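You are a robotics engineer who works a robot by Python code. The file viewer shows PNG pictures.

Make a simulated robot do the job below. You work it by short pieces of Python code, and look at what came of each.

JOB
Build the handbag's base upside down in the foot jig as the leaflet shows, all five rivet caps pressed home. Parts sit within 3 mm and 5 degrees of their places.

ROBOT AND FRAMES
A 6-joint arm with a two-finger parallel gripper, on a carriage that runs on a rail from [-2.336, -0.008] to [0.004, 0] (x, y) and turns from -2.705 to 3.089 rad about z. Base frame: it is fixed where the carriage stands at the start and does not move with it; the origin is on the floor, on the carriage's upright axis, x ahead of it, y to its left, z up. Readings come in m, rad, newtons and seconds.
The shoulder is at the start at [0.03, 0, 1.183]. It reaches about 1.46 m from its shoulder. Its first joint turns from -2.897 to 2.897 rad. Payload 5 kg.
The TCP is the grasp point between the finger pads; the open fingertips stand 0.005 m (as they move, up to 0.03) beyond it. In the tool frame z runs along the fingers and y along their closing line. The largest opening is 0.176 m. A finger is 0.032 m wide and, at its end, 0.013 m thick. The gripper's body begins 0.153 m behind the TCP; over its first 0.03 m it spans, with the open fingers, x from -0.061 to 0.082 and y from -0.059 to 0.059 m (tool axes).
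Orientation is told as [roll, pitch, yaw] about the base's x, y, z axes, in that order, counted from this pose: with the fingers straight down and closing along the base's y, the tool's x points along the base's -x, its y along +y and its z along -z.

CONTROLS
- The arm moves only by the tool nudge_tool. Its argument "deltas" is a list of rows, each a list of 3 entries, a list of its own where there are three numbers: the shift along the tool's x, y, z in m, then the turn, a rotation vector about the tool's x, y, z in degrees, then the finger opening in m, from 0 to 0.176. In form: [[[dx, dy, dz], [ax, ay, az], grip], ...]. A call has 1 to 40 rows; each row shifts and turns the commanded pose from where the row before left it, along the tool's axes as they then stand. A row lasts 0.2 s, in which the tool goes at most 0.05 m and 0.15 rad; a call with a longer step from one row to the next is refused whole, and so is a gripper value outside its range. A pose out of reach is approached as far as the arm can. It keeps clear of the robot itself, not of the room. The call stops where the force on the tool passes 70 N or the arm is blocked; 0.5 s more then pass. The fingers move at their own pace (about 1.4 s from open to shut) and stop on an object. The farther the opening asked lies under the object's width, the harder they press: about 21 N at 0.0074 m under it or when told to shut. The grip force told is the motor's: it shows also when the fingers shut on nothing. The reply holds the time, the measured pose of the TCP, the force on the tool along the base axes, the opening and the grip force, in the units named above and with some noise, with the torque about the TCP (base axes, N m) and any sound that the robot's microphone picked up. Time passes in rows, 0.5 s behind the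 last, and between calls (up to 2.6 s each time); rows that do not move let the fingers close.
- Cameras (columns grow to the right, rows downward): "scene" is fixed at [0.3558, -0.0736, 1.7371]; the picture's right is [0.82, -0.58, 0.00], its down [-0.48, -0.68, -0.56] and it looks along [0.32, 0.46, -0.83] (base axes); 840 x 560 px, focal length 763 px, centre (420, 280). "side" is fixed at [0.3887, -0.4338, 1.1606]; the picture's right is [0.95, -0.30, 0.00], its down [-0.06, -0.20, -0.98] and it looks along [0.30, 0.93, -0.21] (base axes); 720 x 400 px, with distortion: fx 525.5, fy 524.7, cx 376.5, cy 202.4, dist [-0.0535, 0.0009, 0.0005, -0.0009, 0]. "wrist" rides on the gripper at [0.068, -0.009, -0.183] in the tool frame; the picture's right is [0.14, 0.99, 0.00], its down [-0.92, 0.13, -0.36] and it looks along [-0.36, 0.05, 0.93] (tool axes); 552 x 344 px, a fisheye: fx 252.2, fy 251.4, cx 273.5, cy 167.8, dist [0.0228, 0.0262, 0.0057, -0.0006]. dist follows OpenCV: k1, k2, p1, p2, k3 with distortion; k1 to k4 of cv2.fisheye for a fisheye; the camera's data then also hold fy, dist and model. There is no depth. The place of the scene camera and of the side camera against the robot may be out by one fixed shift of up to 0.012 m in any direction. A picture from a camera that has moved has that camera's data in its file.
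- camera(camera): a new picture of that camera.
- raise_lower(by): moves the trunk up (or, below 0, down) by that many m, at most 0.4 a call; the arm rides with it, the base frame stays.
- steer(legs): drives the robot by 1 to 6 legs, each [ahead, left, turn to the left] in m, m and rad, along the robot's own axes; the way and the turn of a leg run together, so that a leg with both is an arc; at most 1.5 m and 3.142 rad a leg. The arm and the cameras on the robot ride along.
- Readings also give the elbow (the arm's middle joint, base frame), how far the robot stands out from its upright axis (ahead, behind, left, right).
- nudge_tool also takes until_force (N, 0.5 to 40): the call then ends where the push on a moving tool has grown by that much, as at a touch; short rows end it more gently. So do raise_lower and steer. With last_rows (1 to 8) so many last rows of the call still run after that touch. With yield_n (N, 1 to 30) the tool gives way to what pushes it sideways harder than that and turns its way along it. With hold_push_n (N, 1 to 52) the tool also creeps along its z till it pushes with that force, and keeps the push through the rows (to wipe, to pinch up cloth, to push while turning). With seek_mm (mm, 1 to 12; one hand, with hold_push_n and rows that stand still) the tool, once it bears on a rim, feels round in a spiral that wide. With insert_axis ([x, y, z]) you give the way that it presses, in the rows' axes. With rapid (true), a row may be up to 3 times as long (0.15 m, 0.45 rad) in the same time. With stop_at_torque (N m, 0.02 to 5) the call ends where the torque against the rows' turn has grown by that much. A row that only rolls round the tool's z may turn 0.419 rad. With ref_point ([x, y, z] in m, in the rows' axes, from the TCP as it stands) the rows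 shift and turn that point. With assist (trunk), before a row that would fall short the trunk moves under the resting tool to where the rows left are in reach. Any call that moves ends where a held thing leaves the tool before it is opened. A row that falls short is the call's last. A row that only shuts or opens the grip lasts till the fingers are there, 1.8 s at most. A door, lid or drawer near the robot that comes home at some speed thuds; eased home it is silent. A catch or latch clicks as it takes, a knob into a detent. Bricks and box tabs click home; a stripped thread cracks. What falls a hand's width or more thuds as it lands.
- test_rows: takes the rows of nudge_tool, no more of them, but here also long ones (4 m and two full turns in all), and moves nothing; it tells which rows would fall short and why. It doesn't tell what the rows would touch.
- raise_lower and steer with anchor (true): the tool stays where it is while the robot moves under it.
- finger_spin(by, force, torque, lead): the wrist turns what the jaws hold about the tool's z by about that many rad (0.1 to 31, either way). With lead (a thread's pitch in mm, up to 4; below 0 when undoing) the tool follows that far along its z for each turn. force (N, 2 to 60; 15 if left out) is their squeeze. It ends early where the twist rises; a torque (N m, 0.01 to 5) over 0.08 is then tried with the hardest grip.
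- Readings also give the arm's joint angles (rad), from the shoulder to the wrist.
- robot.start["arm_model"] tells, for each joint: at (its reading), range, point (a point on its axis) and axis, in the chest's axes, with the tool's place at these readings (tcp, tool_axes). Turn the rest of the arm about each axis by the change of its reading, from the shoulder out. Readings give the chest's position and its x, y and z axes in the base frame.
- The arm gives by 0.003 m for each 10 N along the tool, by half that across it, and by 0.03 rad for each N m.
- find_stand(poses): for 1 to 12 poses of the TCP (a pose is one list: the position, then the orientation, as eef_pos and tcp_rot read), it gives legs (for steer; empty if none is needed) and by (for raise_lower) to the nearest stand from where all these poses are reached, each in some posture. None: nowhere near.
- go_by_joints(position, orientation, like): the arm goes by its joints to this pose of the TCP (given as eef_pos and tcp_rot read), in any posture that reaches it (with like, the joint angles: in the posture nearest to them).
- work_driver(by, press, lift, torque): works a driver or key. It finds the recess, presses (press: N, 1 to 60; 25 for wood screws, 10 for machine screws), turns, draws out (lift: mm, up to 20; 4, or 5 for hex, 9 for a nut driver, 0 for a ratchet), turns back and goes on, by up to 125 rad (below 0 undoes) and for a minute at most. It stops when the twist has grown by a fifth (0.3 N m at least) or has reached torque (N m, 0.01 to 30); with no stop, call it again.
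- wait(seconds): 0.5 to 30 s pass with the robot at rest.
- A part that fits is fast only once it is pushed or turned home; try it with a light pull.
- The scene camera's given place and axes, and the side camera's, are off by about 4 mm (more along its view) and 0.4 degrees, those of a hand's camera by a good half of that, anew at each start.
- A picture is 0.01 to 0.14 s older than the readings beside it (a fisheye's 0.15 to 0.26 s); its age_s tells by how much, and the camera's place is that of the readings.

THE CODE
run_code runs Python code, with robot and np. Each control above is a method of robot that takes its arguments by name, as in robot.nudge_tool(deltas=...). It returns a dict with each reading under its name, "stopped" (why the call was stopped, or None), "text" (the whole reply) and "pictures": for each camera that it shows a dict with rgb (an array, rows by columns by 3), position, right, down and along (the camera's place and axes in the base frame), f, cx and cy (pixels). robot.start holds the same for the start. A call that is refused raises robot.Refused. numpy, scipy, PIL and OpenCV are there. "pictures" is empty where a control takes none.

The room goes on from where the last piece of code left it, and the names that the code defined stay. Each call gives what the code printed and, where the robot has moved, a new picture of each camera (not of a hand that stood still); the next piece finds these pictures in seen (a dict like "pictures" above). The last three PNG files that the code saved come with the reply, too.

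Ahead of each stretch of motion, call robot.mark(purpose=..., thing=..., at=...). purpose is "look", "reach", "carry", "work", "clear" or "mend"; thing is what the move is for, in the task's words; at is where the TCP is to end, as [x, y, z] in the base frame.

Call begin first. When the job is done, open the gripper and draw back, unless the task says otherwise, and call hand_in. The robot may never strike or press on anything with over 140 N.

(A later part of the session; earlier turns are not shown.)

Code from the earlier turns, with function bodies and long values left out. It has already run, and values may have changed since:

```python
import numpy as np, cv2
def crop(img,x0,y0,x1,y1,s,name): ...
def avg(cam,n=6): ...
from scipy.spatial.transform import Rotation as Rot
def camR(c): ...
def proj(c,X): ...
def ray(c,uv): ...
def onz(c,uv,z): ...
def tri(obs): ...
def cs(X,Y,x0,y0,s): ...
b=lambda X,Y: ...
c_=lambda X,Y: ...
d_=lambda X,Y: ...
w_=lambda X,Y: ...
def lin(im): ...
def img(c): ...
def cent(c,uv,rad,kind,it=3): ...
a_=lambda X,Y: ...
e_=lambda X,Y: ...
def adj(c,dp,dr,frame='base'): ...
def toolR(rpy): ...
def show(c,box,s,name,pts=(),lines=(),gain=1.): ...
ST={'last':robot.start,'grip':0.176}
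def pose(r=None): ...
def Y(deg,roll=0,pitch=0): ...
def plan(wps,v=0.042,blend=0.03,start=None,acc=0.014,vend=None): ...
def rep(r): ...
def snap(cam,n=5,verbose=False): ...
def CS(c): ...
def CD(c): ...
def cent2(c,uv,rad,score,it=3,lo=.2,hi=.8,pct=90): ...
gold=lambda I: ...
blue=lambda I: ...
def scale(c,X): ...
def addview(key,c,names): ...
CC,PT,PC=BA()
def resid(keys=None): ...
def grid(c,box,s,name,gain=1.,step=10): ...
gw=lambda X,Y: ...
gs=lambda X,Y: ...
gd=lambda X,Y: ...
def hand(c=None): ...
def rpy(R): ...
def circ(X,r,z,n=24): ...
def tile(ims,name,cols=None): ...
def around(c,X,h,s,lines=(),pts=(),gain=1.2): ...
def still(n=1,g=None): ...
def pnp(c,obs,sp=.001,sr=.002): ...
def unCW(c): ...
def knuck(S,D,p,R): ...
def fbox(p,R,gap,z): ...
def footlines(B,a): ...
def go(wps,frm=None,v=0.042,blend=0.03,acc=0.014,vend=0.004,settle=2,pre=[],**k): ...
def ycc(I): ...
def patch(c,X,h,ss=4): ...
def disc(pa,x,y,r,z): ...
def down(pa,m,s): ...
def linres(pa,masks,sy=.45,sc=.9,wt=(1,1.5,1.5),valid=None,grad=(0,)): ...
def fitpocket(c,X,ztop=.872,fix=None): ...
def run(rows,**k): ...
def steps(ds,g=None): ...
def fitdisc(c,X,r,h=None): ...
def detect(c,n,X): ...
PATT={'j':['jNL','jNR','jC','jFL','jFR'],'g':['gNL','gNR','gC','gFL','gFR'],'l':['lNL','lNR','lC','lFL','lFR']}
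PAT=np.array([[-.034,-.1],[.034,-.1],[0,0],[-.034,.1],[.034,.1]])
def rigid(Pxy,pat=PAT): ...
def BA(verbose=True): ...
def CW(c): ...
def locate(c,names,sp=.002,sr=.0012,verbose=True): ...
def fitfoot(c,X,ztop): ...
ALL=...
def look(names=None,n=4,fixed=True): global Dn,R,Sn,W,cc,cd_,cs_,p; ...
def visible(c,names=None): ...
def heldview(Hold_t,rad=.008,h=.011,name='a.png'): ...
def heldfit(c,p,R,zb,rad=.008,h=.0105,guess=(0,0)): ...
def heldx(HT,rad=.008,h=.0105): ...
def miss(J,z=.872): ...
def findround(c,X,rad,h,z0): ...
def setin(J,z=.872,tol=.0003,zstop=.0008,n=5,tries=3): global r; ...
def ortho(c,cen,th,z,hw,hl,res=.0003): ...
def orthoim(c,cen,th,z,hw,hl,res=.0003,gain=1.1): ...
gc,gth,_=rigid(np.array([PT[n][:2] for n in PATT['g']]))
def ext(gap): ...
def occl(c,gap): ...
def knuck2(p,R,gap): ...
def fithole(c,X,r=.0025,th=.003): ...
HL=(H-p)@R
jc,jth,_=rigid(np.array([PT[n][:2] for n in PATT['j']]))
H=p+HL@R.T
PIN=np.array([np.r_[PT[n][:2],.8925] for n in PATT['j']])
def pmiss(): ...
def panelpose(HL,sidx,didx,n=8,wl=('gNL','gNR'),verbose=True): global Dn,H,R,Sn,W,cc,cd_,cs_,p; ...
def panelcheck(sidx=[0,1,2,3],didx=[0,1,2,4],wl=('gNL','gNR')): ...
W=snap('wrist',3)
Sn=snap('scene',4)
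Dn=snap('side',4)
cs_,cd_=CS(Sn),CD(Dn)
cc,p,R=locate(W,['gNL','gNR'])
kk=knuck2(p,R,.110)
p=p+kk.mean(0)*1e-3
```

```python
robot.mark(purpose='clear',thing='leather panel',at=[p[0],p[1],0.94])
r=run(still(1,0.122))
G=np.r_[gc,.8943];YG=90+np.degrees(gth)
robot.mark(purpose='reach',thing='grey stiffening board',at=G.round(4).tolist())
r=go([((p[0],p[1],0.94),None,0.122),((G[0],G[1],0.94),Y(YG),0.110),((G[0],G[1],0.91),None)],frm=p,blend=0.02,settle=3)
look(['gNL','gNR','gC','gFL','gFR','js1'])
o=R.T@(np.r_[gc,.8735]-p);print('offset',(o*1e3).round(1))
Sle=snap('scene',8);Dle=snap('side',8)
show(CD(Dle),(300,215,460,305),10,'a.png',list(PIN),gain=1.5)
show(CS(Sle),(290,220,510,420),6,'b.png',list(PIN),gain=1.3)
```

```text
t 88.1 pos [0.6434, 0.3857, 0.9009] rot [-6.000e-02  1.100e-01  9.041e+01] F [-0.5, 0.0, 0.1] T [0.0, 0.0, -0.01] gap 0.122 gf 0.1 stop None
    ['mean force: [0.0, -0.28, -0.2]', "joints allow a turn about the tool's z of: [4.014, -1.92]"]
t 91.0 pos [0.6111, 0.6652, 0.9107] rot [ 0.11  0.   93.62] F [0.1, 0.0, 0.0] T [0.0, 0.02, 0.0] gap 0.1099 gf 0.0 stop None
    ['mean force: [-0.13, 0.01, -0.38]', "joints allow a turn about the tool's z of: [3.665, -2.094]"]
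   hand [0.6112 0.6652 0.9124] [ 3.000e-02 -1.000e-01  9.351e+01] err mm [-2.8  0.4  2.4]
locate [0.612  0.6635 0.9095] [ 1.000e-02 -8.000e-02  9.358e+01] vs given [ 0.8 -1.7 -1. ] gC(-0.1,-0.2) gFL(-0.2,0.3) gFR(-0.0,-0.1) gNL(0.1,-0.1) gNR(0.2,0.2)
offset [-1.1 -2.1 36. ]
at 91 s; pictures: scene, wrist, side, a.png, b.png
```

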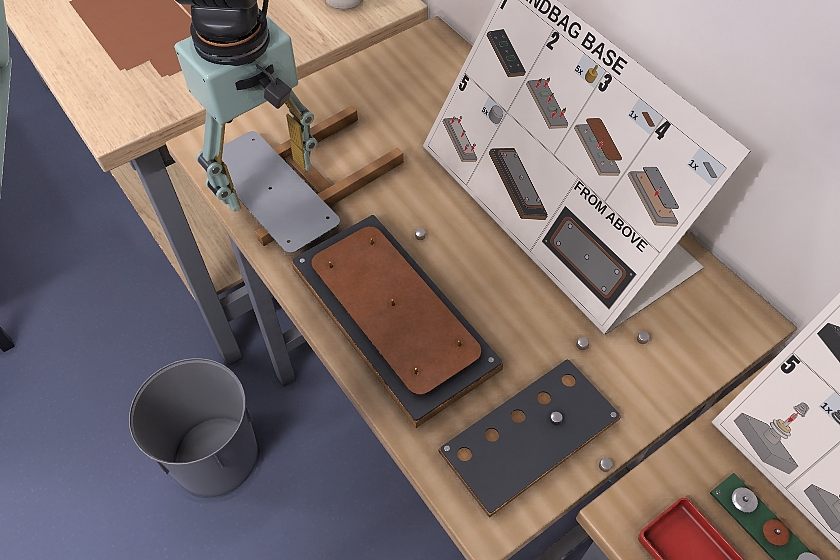

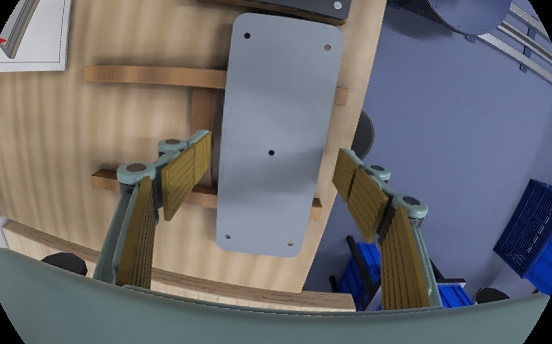

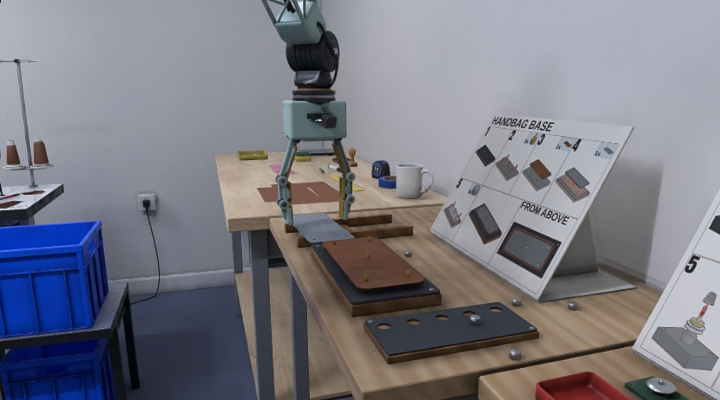

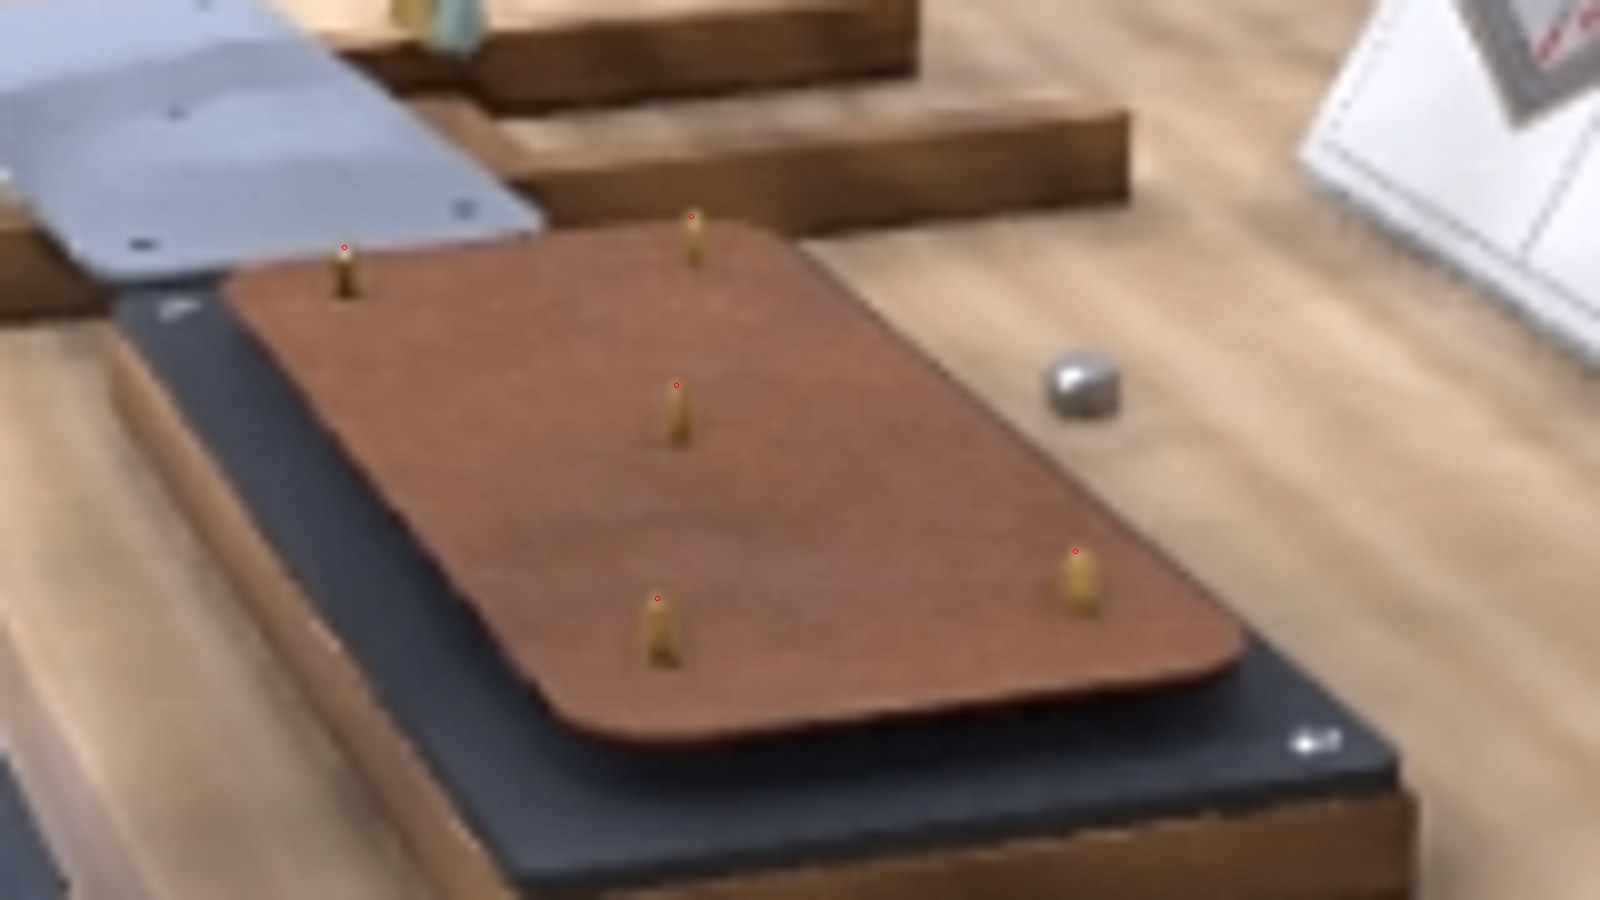

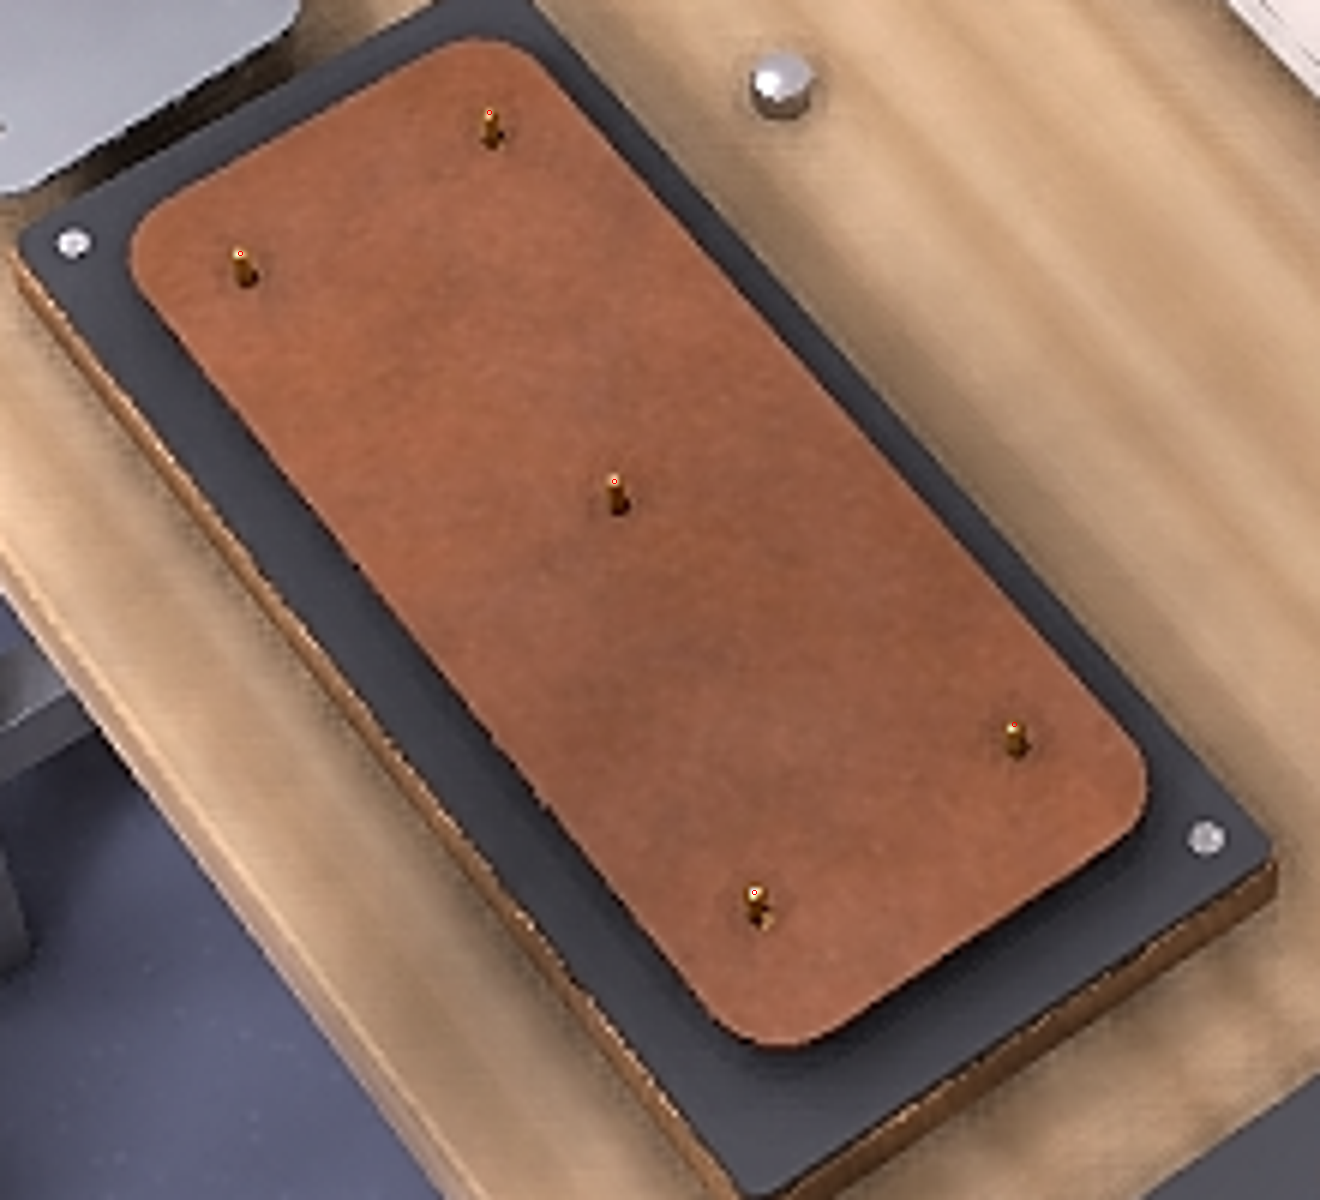

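```python
GN=['gNL','gNR','gC','gFL','gFR','js1']
r=go([((p[0]+.75*(G[0]-p[0]),p[1]+.75*(G[1]-p[1]),0.8943),None)],frm=p+[0,0,.0003],v=0.006,acc=0.004,vend=0.002,settle=2,until_force=4)
look(GN,fixed=False);o=R.T@(np.r_[gc,.8735]-p);print('offset',(o*1e3).round(1))
if not r['stopped'] and abs(o[1])<.002 and abs(p[2]-.894)<.0011:
    r=run(still(2,0.087));look(GN)
    L=fbox(p,R,.094,ext(.094));show(cd_,(270,180,365,245),14,'a.png',lines=L,gain=1.4)
    print(knuck2(p,R,.094).round(1))
    H=np.array([fithole(cc,PT[n],th=.002)[0] for n in PATT['g']]);print(((H-np.array([PT[n] for n in PATT['g']]))*1e3).round(2))
    HL=(H-p)@R;print((HL*1e3).round(2))
```

```text
t 92.4 pos [0.612, 0.6668, 0.8955] rot [ 0.11  0.   93.62] F [0.0, -0.3, -0.4] T [0.03, -0.04, -0.01] gap 0.1099 gf 0.1 stop None
    ['mean force: [0.44, 0.05, -0.34]', "joints allow a turn about the tool's z of: [3.665, -2.094]"]
   hand [0.6122 0.6662 0.8968] [ 1.200e-01 -6.000e-02  9.357e+01] err mm [-1.3  1.8  2.5]
locate [0.6127 0.6644 0.8946] [ 1.00e-01 -4.00e-02  9.36e+01] vs given [ 0.5 -1.8 -0.4] gC(-0.0,-0.1) gFL(0.0,0.4) gFR(-0.1,-0.2) gNL(0.0,-0.1) gNR(0.1,0.2)
offset [-0.3 -1.3 21.1]
t 93.4 pos [0.612, 0.6668, 0.8957] rot [ 0.11  0.   93.62] F [0.3, 0.2, 0.2] T [0.02, 0.0, 0.0] gap 0.0937 gf 16.1 stop None
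    ['mean force: [0.23, -0.21, 0.4]', "joints allow a turn about the tool's z of: [3.665, -2.094]"]
locate [0.6139 0.6648 0.8944] [ 8.000e-02 -4.000e-02  9.357e+01] vs given [ 1.7 -1.5 -0.6] gC(-0.1,-0.1) gFL(0.3,0.4) gFR(-0.2,-0.2) gNL(-0.0,-0.1) gNR(0.1,0.2)
[[-0.5  0.3  0.4]
 [-0.9 -0.5  0.9]
 [ 0.7  0.2  0.1]
 [ 0.8 -0.4  0.7]]
[[ 0.11 -0.    0.  ]
 [-0.15  0.14  0.  ]
 [ 0.17 -0.25  0.  ]
 [ 0.15 -0.5   0.  ]
 [ 0.14 -0.43  0.  ]]
[[100.16  33.31  20.79]
 [ 99.85 -34.41  20.81]
 [  0.37  -0.33  21.02]
 [-99.37  34.15  20.84]
 [-99.67 -33.84  20.85]]
at 93 s; pictures: scene, wrist, side, a.png
```

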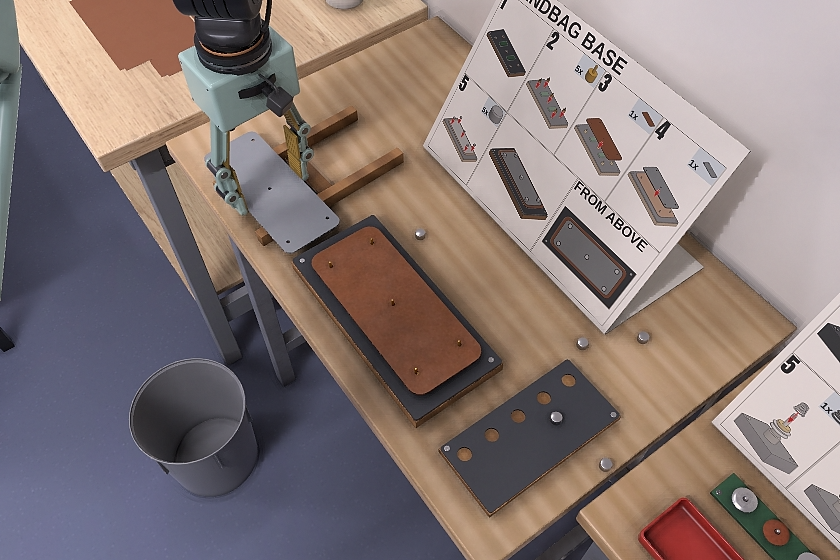

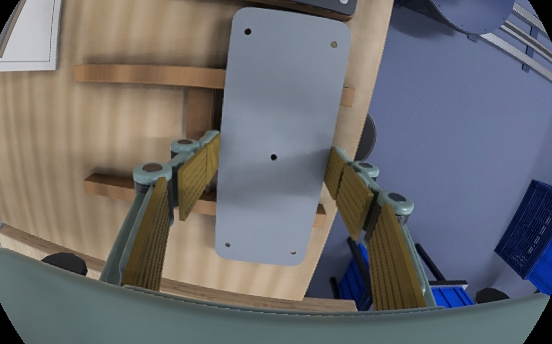

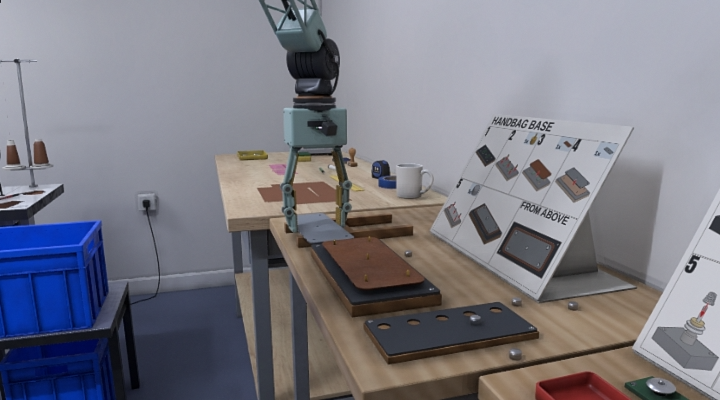

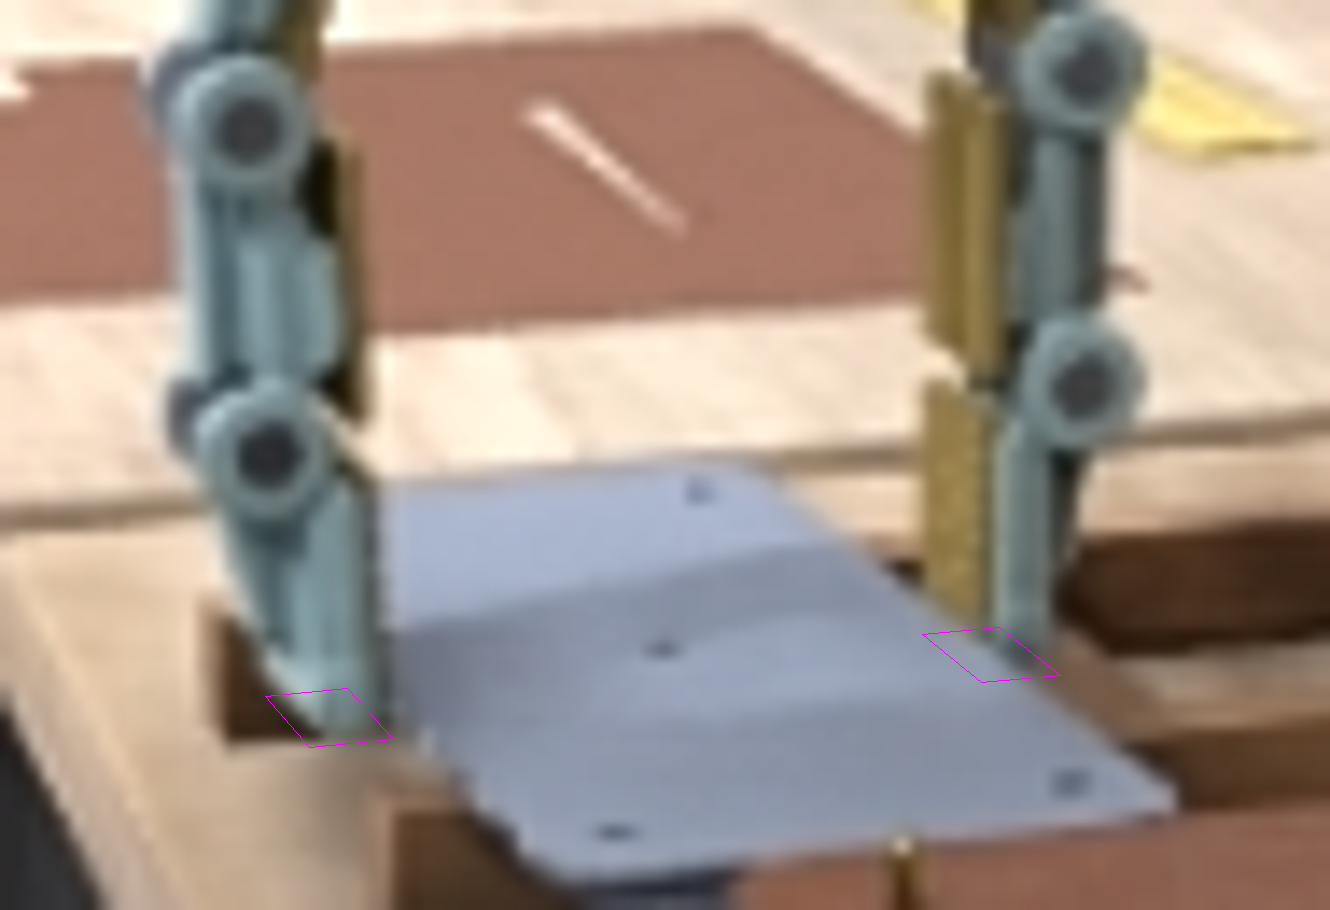

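```python
for n in PATT['g']: ALL.discard(n)
c_,th_,e_=rigid(H[:,:2]);c_=c_+[0,.00015];Rm=np.array([[np.cos(th_),-np.sin(th_)],[np.sin(th_),np.cos(th_)]]);H[:,:2]=c_+PAT@Rm.T;H[:,2]=.8736;HL=(H-p)@R
dth=np.degrees(jth-th_);Rt=Rot.from_euler('z',dth,degrees=True).as_matrix()@ST['cmdR'];print(dth)
hc=HL.mean(0);T=np.r_[jc,.8852]-Rt@hc
robot.mark(purpose='carry',thing='grey stiffening board',at=T.round(4).tolist())
r=go([((p[0],p[1],0.934),None),((T[0],T[1],0.934),Rt),(T+[0,0,.0138],None)],frm=p,blend=0.015,v=0.035,acc=0.01,vend=0.002,settle=4)
pm=panelcheck(wl=('js1',))
Hf=np.array([fithole(cc,h,th=.002)[0] for h in H]);print('in-hand change',((Hf-H)*1e3).round(2).tolist())
```

```text
-3.379900270008464
t 96.9 pos [0.6427, 0.388, 0.9201] rot [0.00e+00 6.00e-02 9.07e+01] F [0.4, 0.5, -0.4] T [0.01, 0.01, 0.01] gap 0.0937 gf 15.9 stop None
    ['mean force: [-0.07, 0.05, -0.36]', "joints allow a turn about the tool's z of: [4.014, -1.92]"]
   hand [0.6435 0.3893 0.9229] [ 7.000e-02 -2.000e-01  9.062e+01] err mm [-1.1  3.4  3. ]
pose [0.6451 0.3874 0.9206] [ 7.000e-02 -1.700e-01  9.066e+01] res [('s', 0, -0.1, 0.0), ('s', 1, -0.1, -0.1), ('s', 2, -0.1, 0.2), ('s', 3, -0.0, 0.1), ('d', 0, 0.2, -0.1), ('d', 1, 0.3, 0.1), ('d', 2, 0.1, -0.1)] []
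centre miss [0.48 1.52] yaw 0.47 hole z [0.8995 0.8995 0.8998 0.9    0.9   ]
in-hand change [[0.23, 0.12, 0.0], [-0.18, 0.18, 0.0], [0.07, -0.3, 0.0], [-0.06, -0.5, 0.0], [-0.0, -0.39, 0.0]]
at 97 s; pictures: scene, wrist, side, a.png, b.png
```

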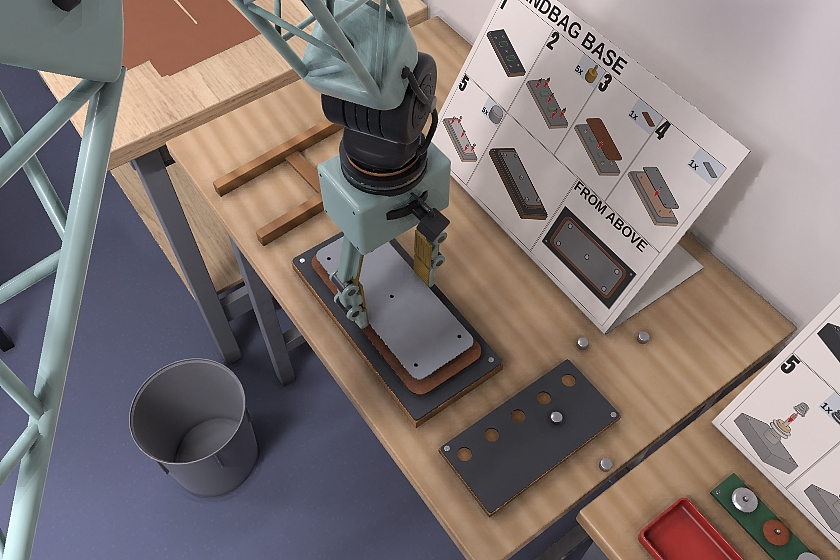

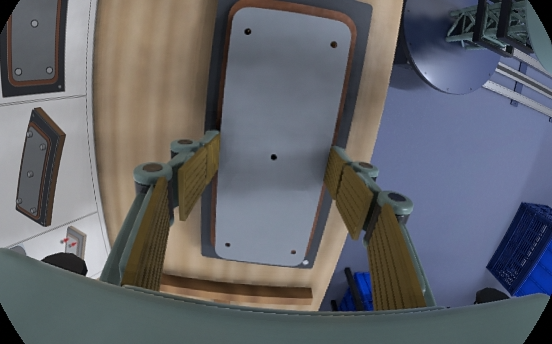

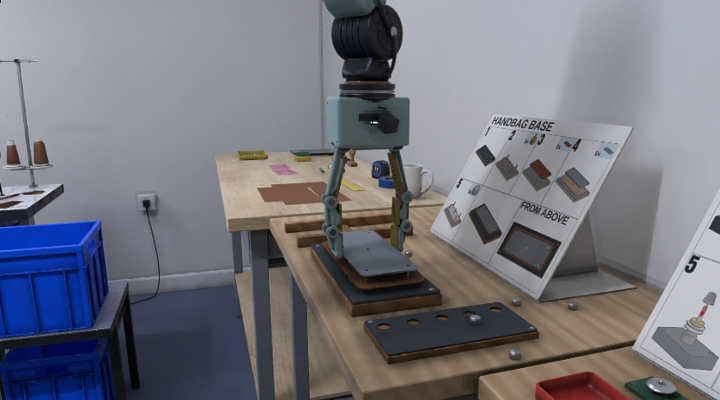

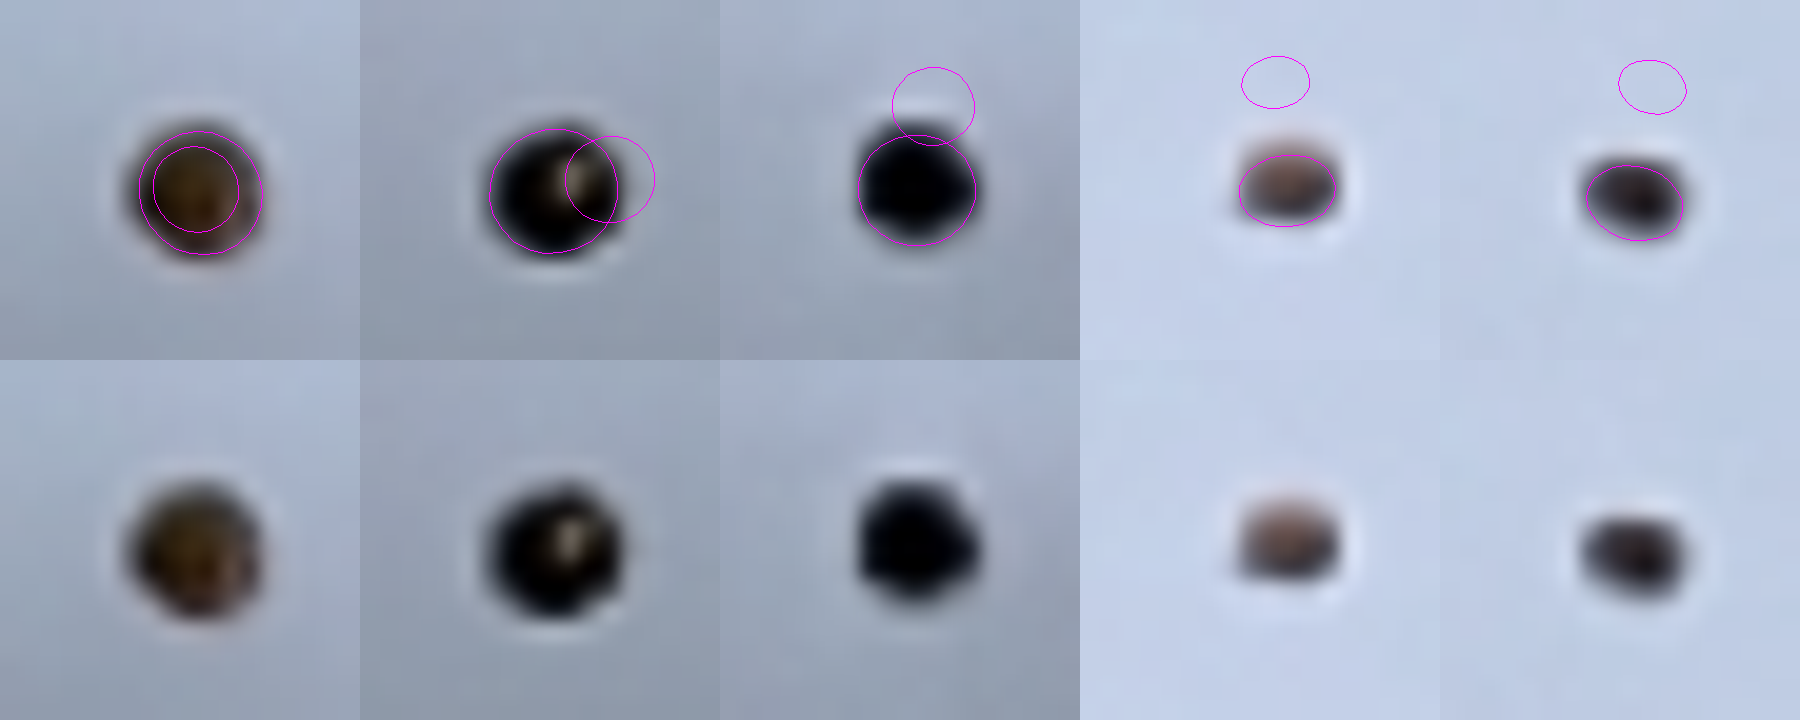

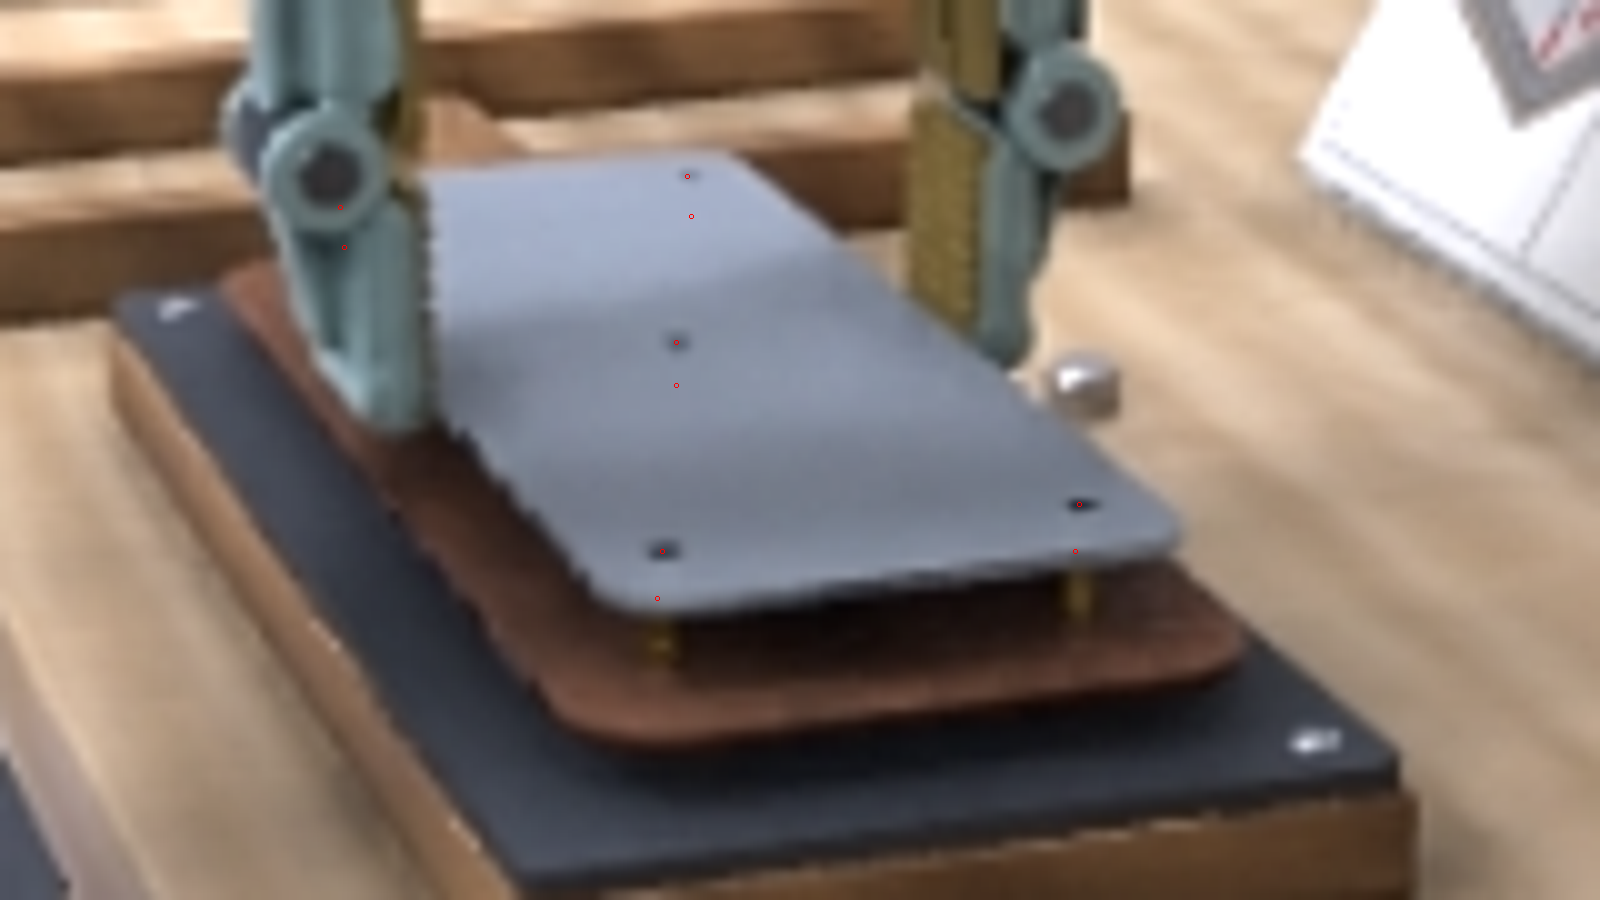

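```python
def pstep(d,dyaw):
    rv=ST['cmdR'].T@np.array([0,0,dyaw]);return [[(ST['cmdR'].T@np.array(d,float)).tolist(),rv.tolist(),ST['grip']]]
r=run(pstep((-.0003,-.0012,-.0015),-.45)+steps([(0,0,-.0015)])+still(2),until_force=3)
pm=panelcheck(wl=())
```

```text
t 97.9 pos [0.6429, 0.387, 0.9171] rot [ 0.17  0.   90.18] F [-0.5, 0.1, -0.5] T [-0.01, 0.0, -0.05] gap 0.0937 gf 16.0 stop None
    ['mean force: [0.24, -0.18, -0.61]', "joints allow a turn about the tool's z of: [4.014, -1.92]"]
pose [0.6454 0.386  0.9167] [-2.000e-02 -1.100e-01  9.016e+01] res [('s', 0, -0.1, -0.1), ('s', 1, 0.0, 0.2), ('s', 2, -0.0, 0.0), ('s', 3, -0.2, 0.0), ('d', 0, 0.0, -0.1), ('d', 1, 0.2, -0.0), ('d', 2, 0.4, -0.1), ('d', 4, -0.1, 0.2)] []
centre miss [0.78 0.05] yaw -0.03 hole z [0.8957 0.8958 0.8959 0.896  0.8961]
at 98 s; pictures: scene, wrist, side, a.png, b.png
```

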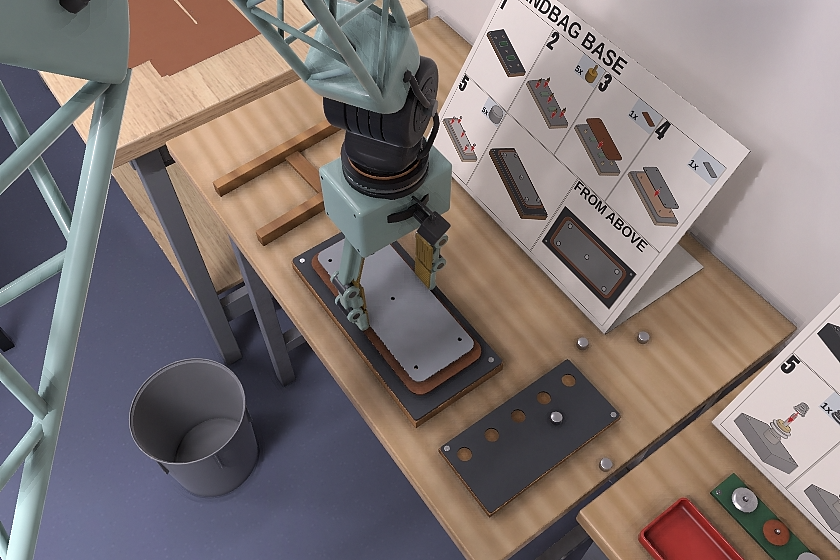

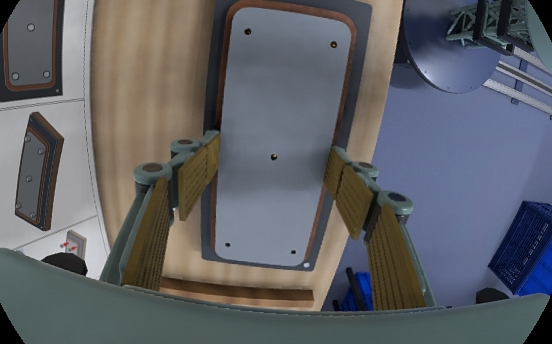

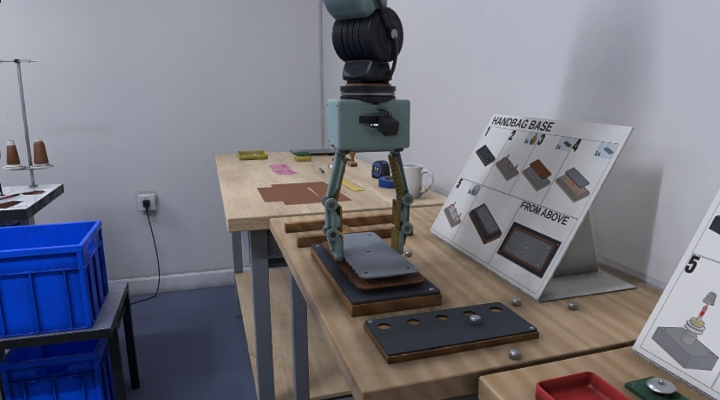

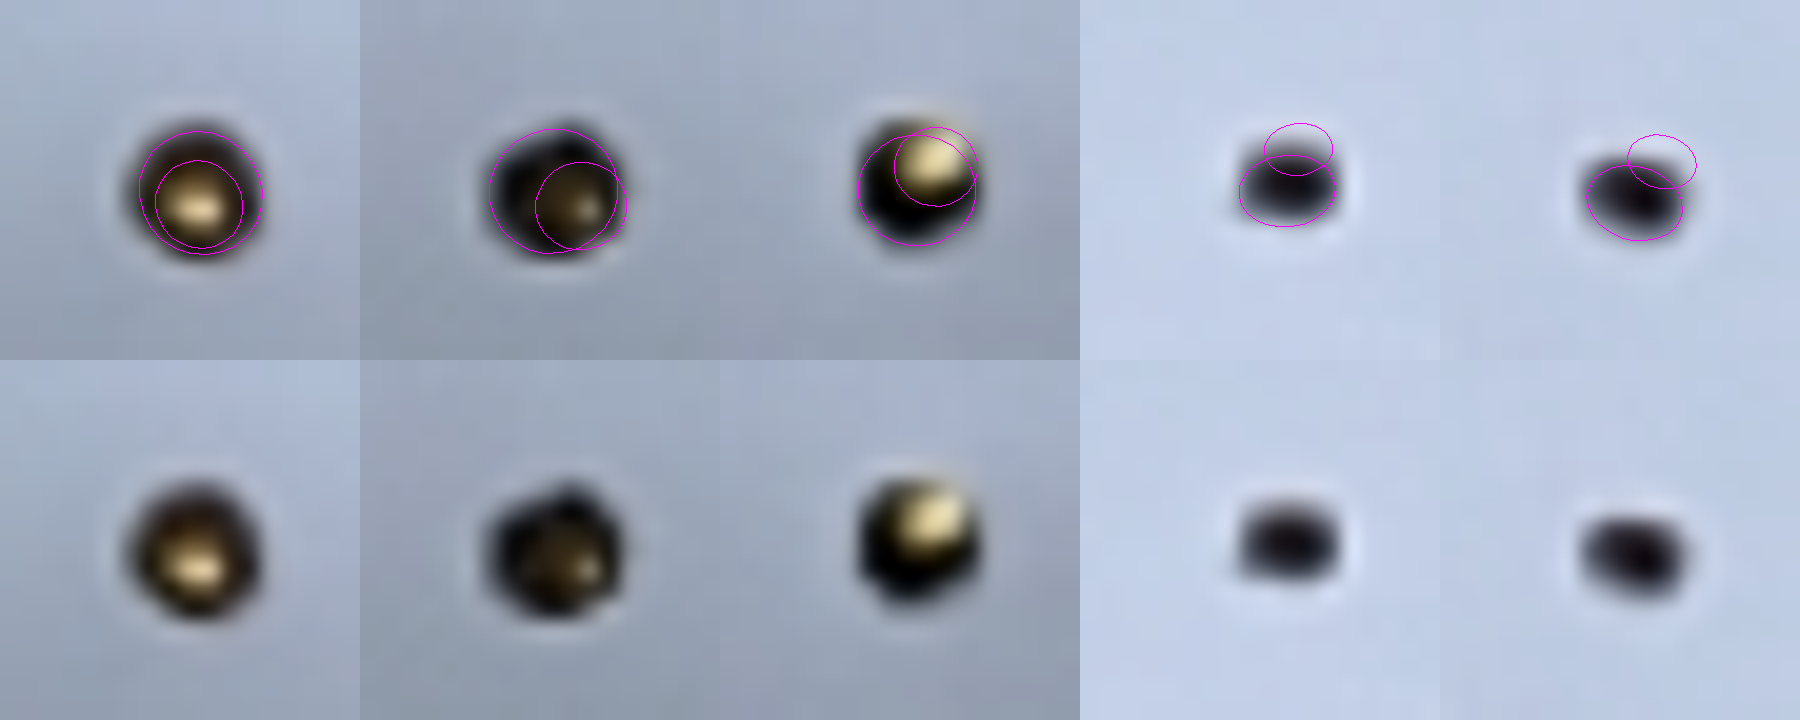

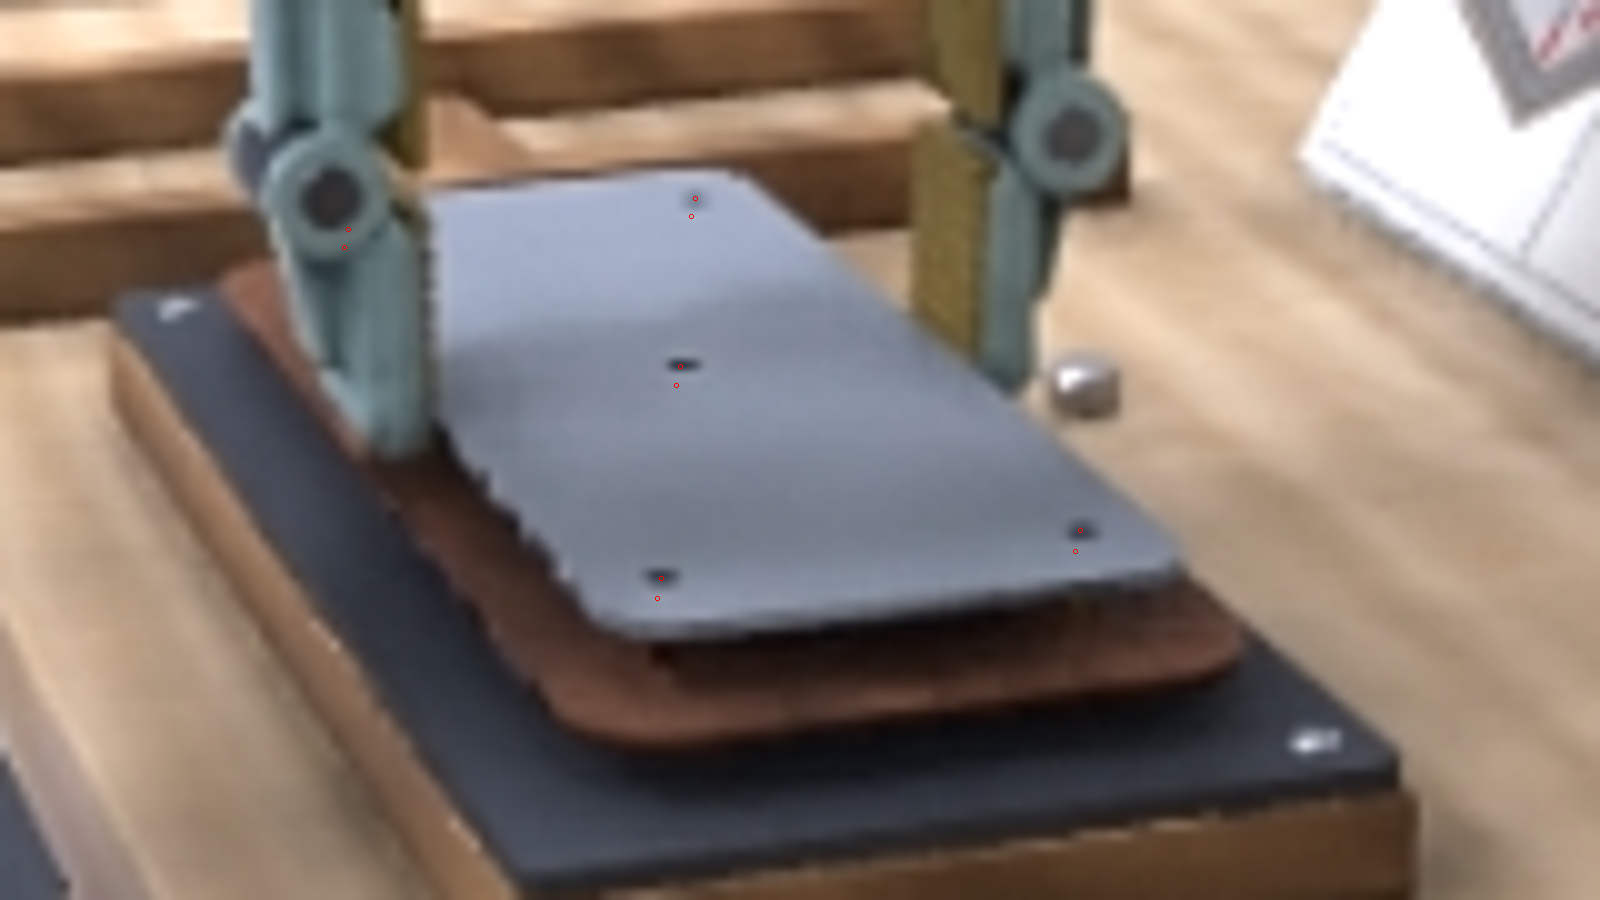

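```python
r=run(steps([(-.0005,-.0001,0),(0,0,-.0006)]+[(0,0,-.001)]*8)+still(1),until_force=3.5)
pm=panelcheck(wl=('js1',));print(knuck2(p,R,.094).round(1))
```

```text
t 100.3 pos [0.6416, 0.387, 0.9118] rot [ 0.11  0.   90.18] F [0.3, -0.7, 1.9] T [-0.03, 0.0, 0.02] gap 0.0937 gf 16.1 stop None
    ["joints allow a turn about the tool's z of: [4.014, -1.92]"]
pose [0.6442 0.3853 0.9107] [-1.000e-02 -2.000e-02  9.005e+01] res [('s', 0, -0.1, 0.0), ('s', 1, -0.1, 0.1), ('s', 2, -0.2, -0.0), ('s', 3, -0.3, 0.2), ('d', 0, 0.3, -0.3), ('d', 1, 0.2, 0.1), ('d', 2, 0.3, -0.3), ('d', 4, 0.3, 0.1)] [('js1', 0.2, 0.1)]
centre miss [-0.43 -0.62] yaw -0.14 hole z [0.8899 0.89   0.8899 0.8898 0.8899]
[[-0.2  0.6 -0.3]
 [-0.   0.3 -0. ]
 [ 1.  -0.2 -0.1]
 [ 1.2  0.1  0. ]]
at 100 s; pictures: scene, wrist, side, a.png, b.png
```

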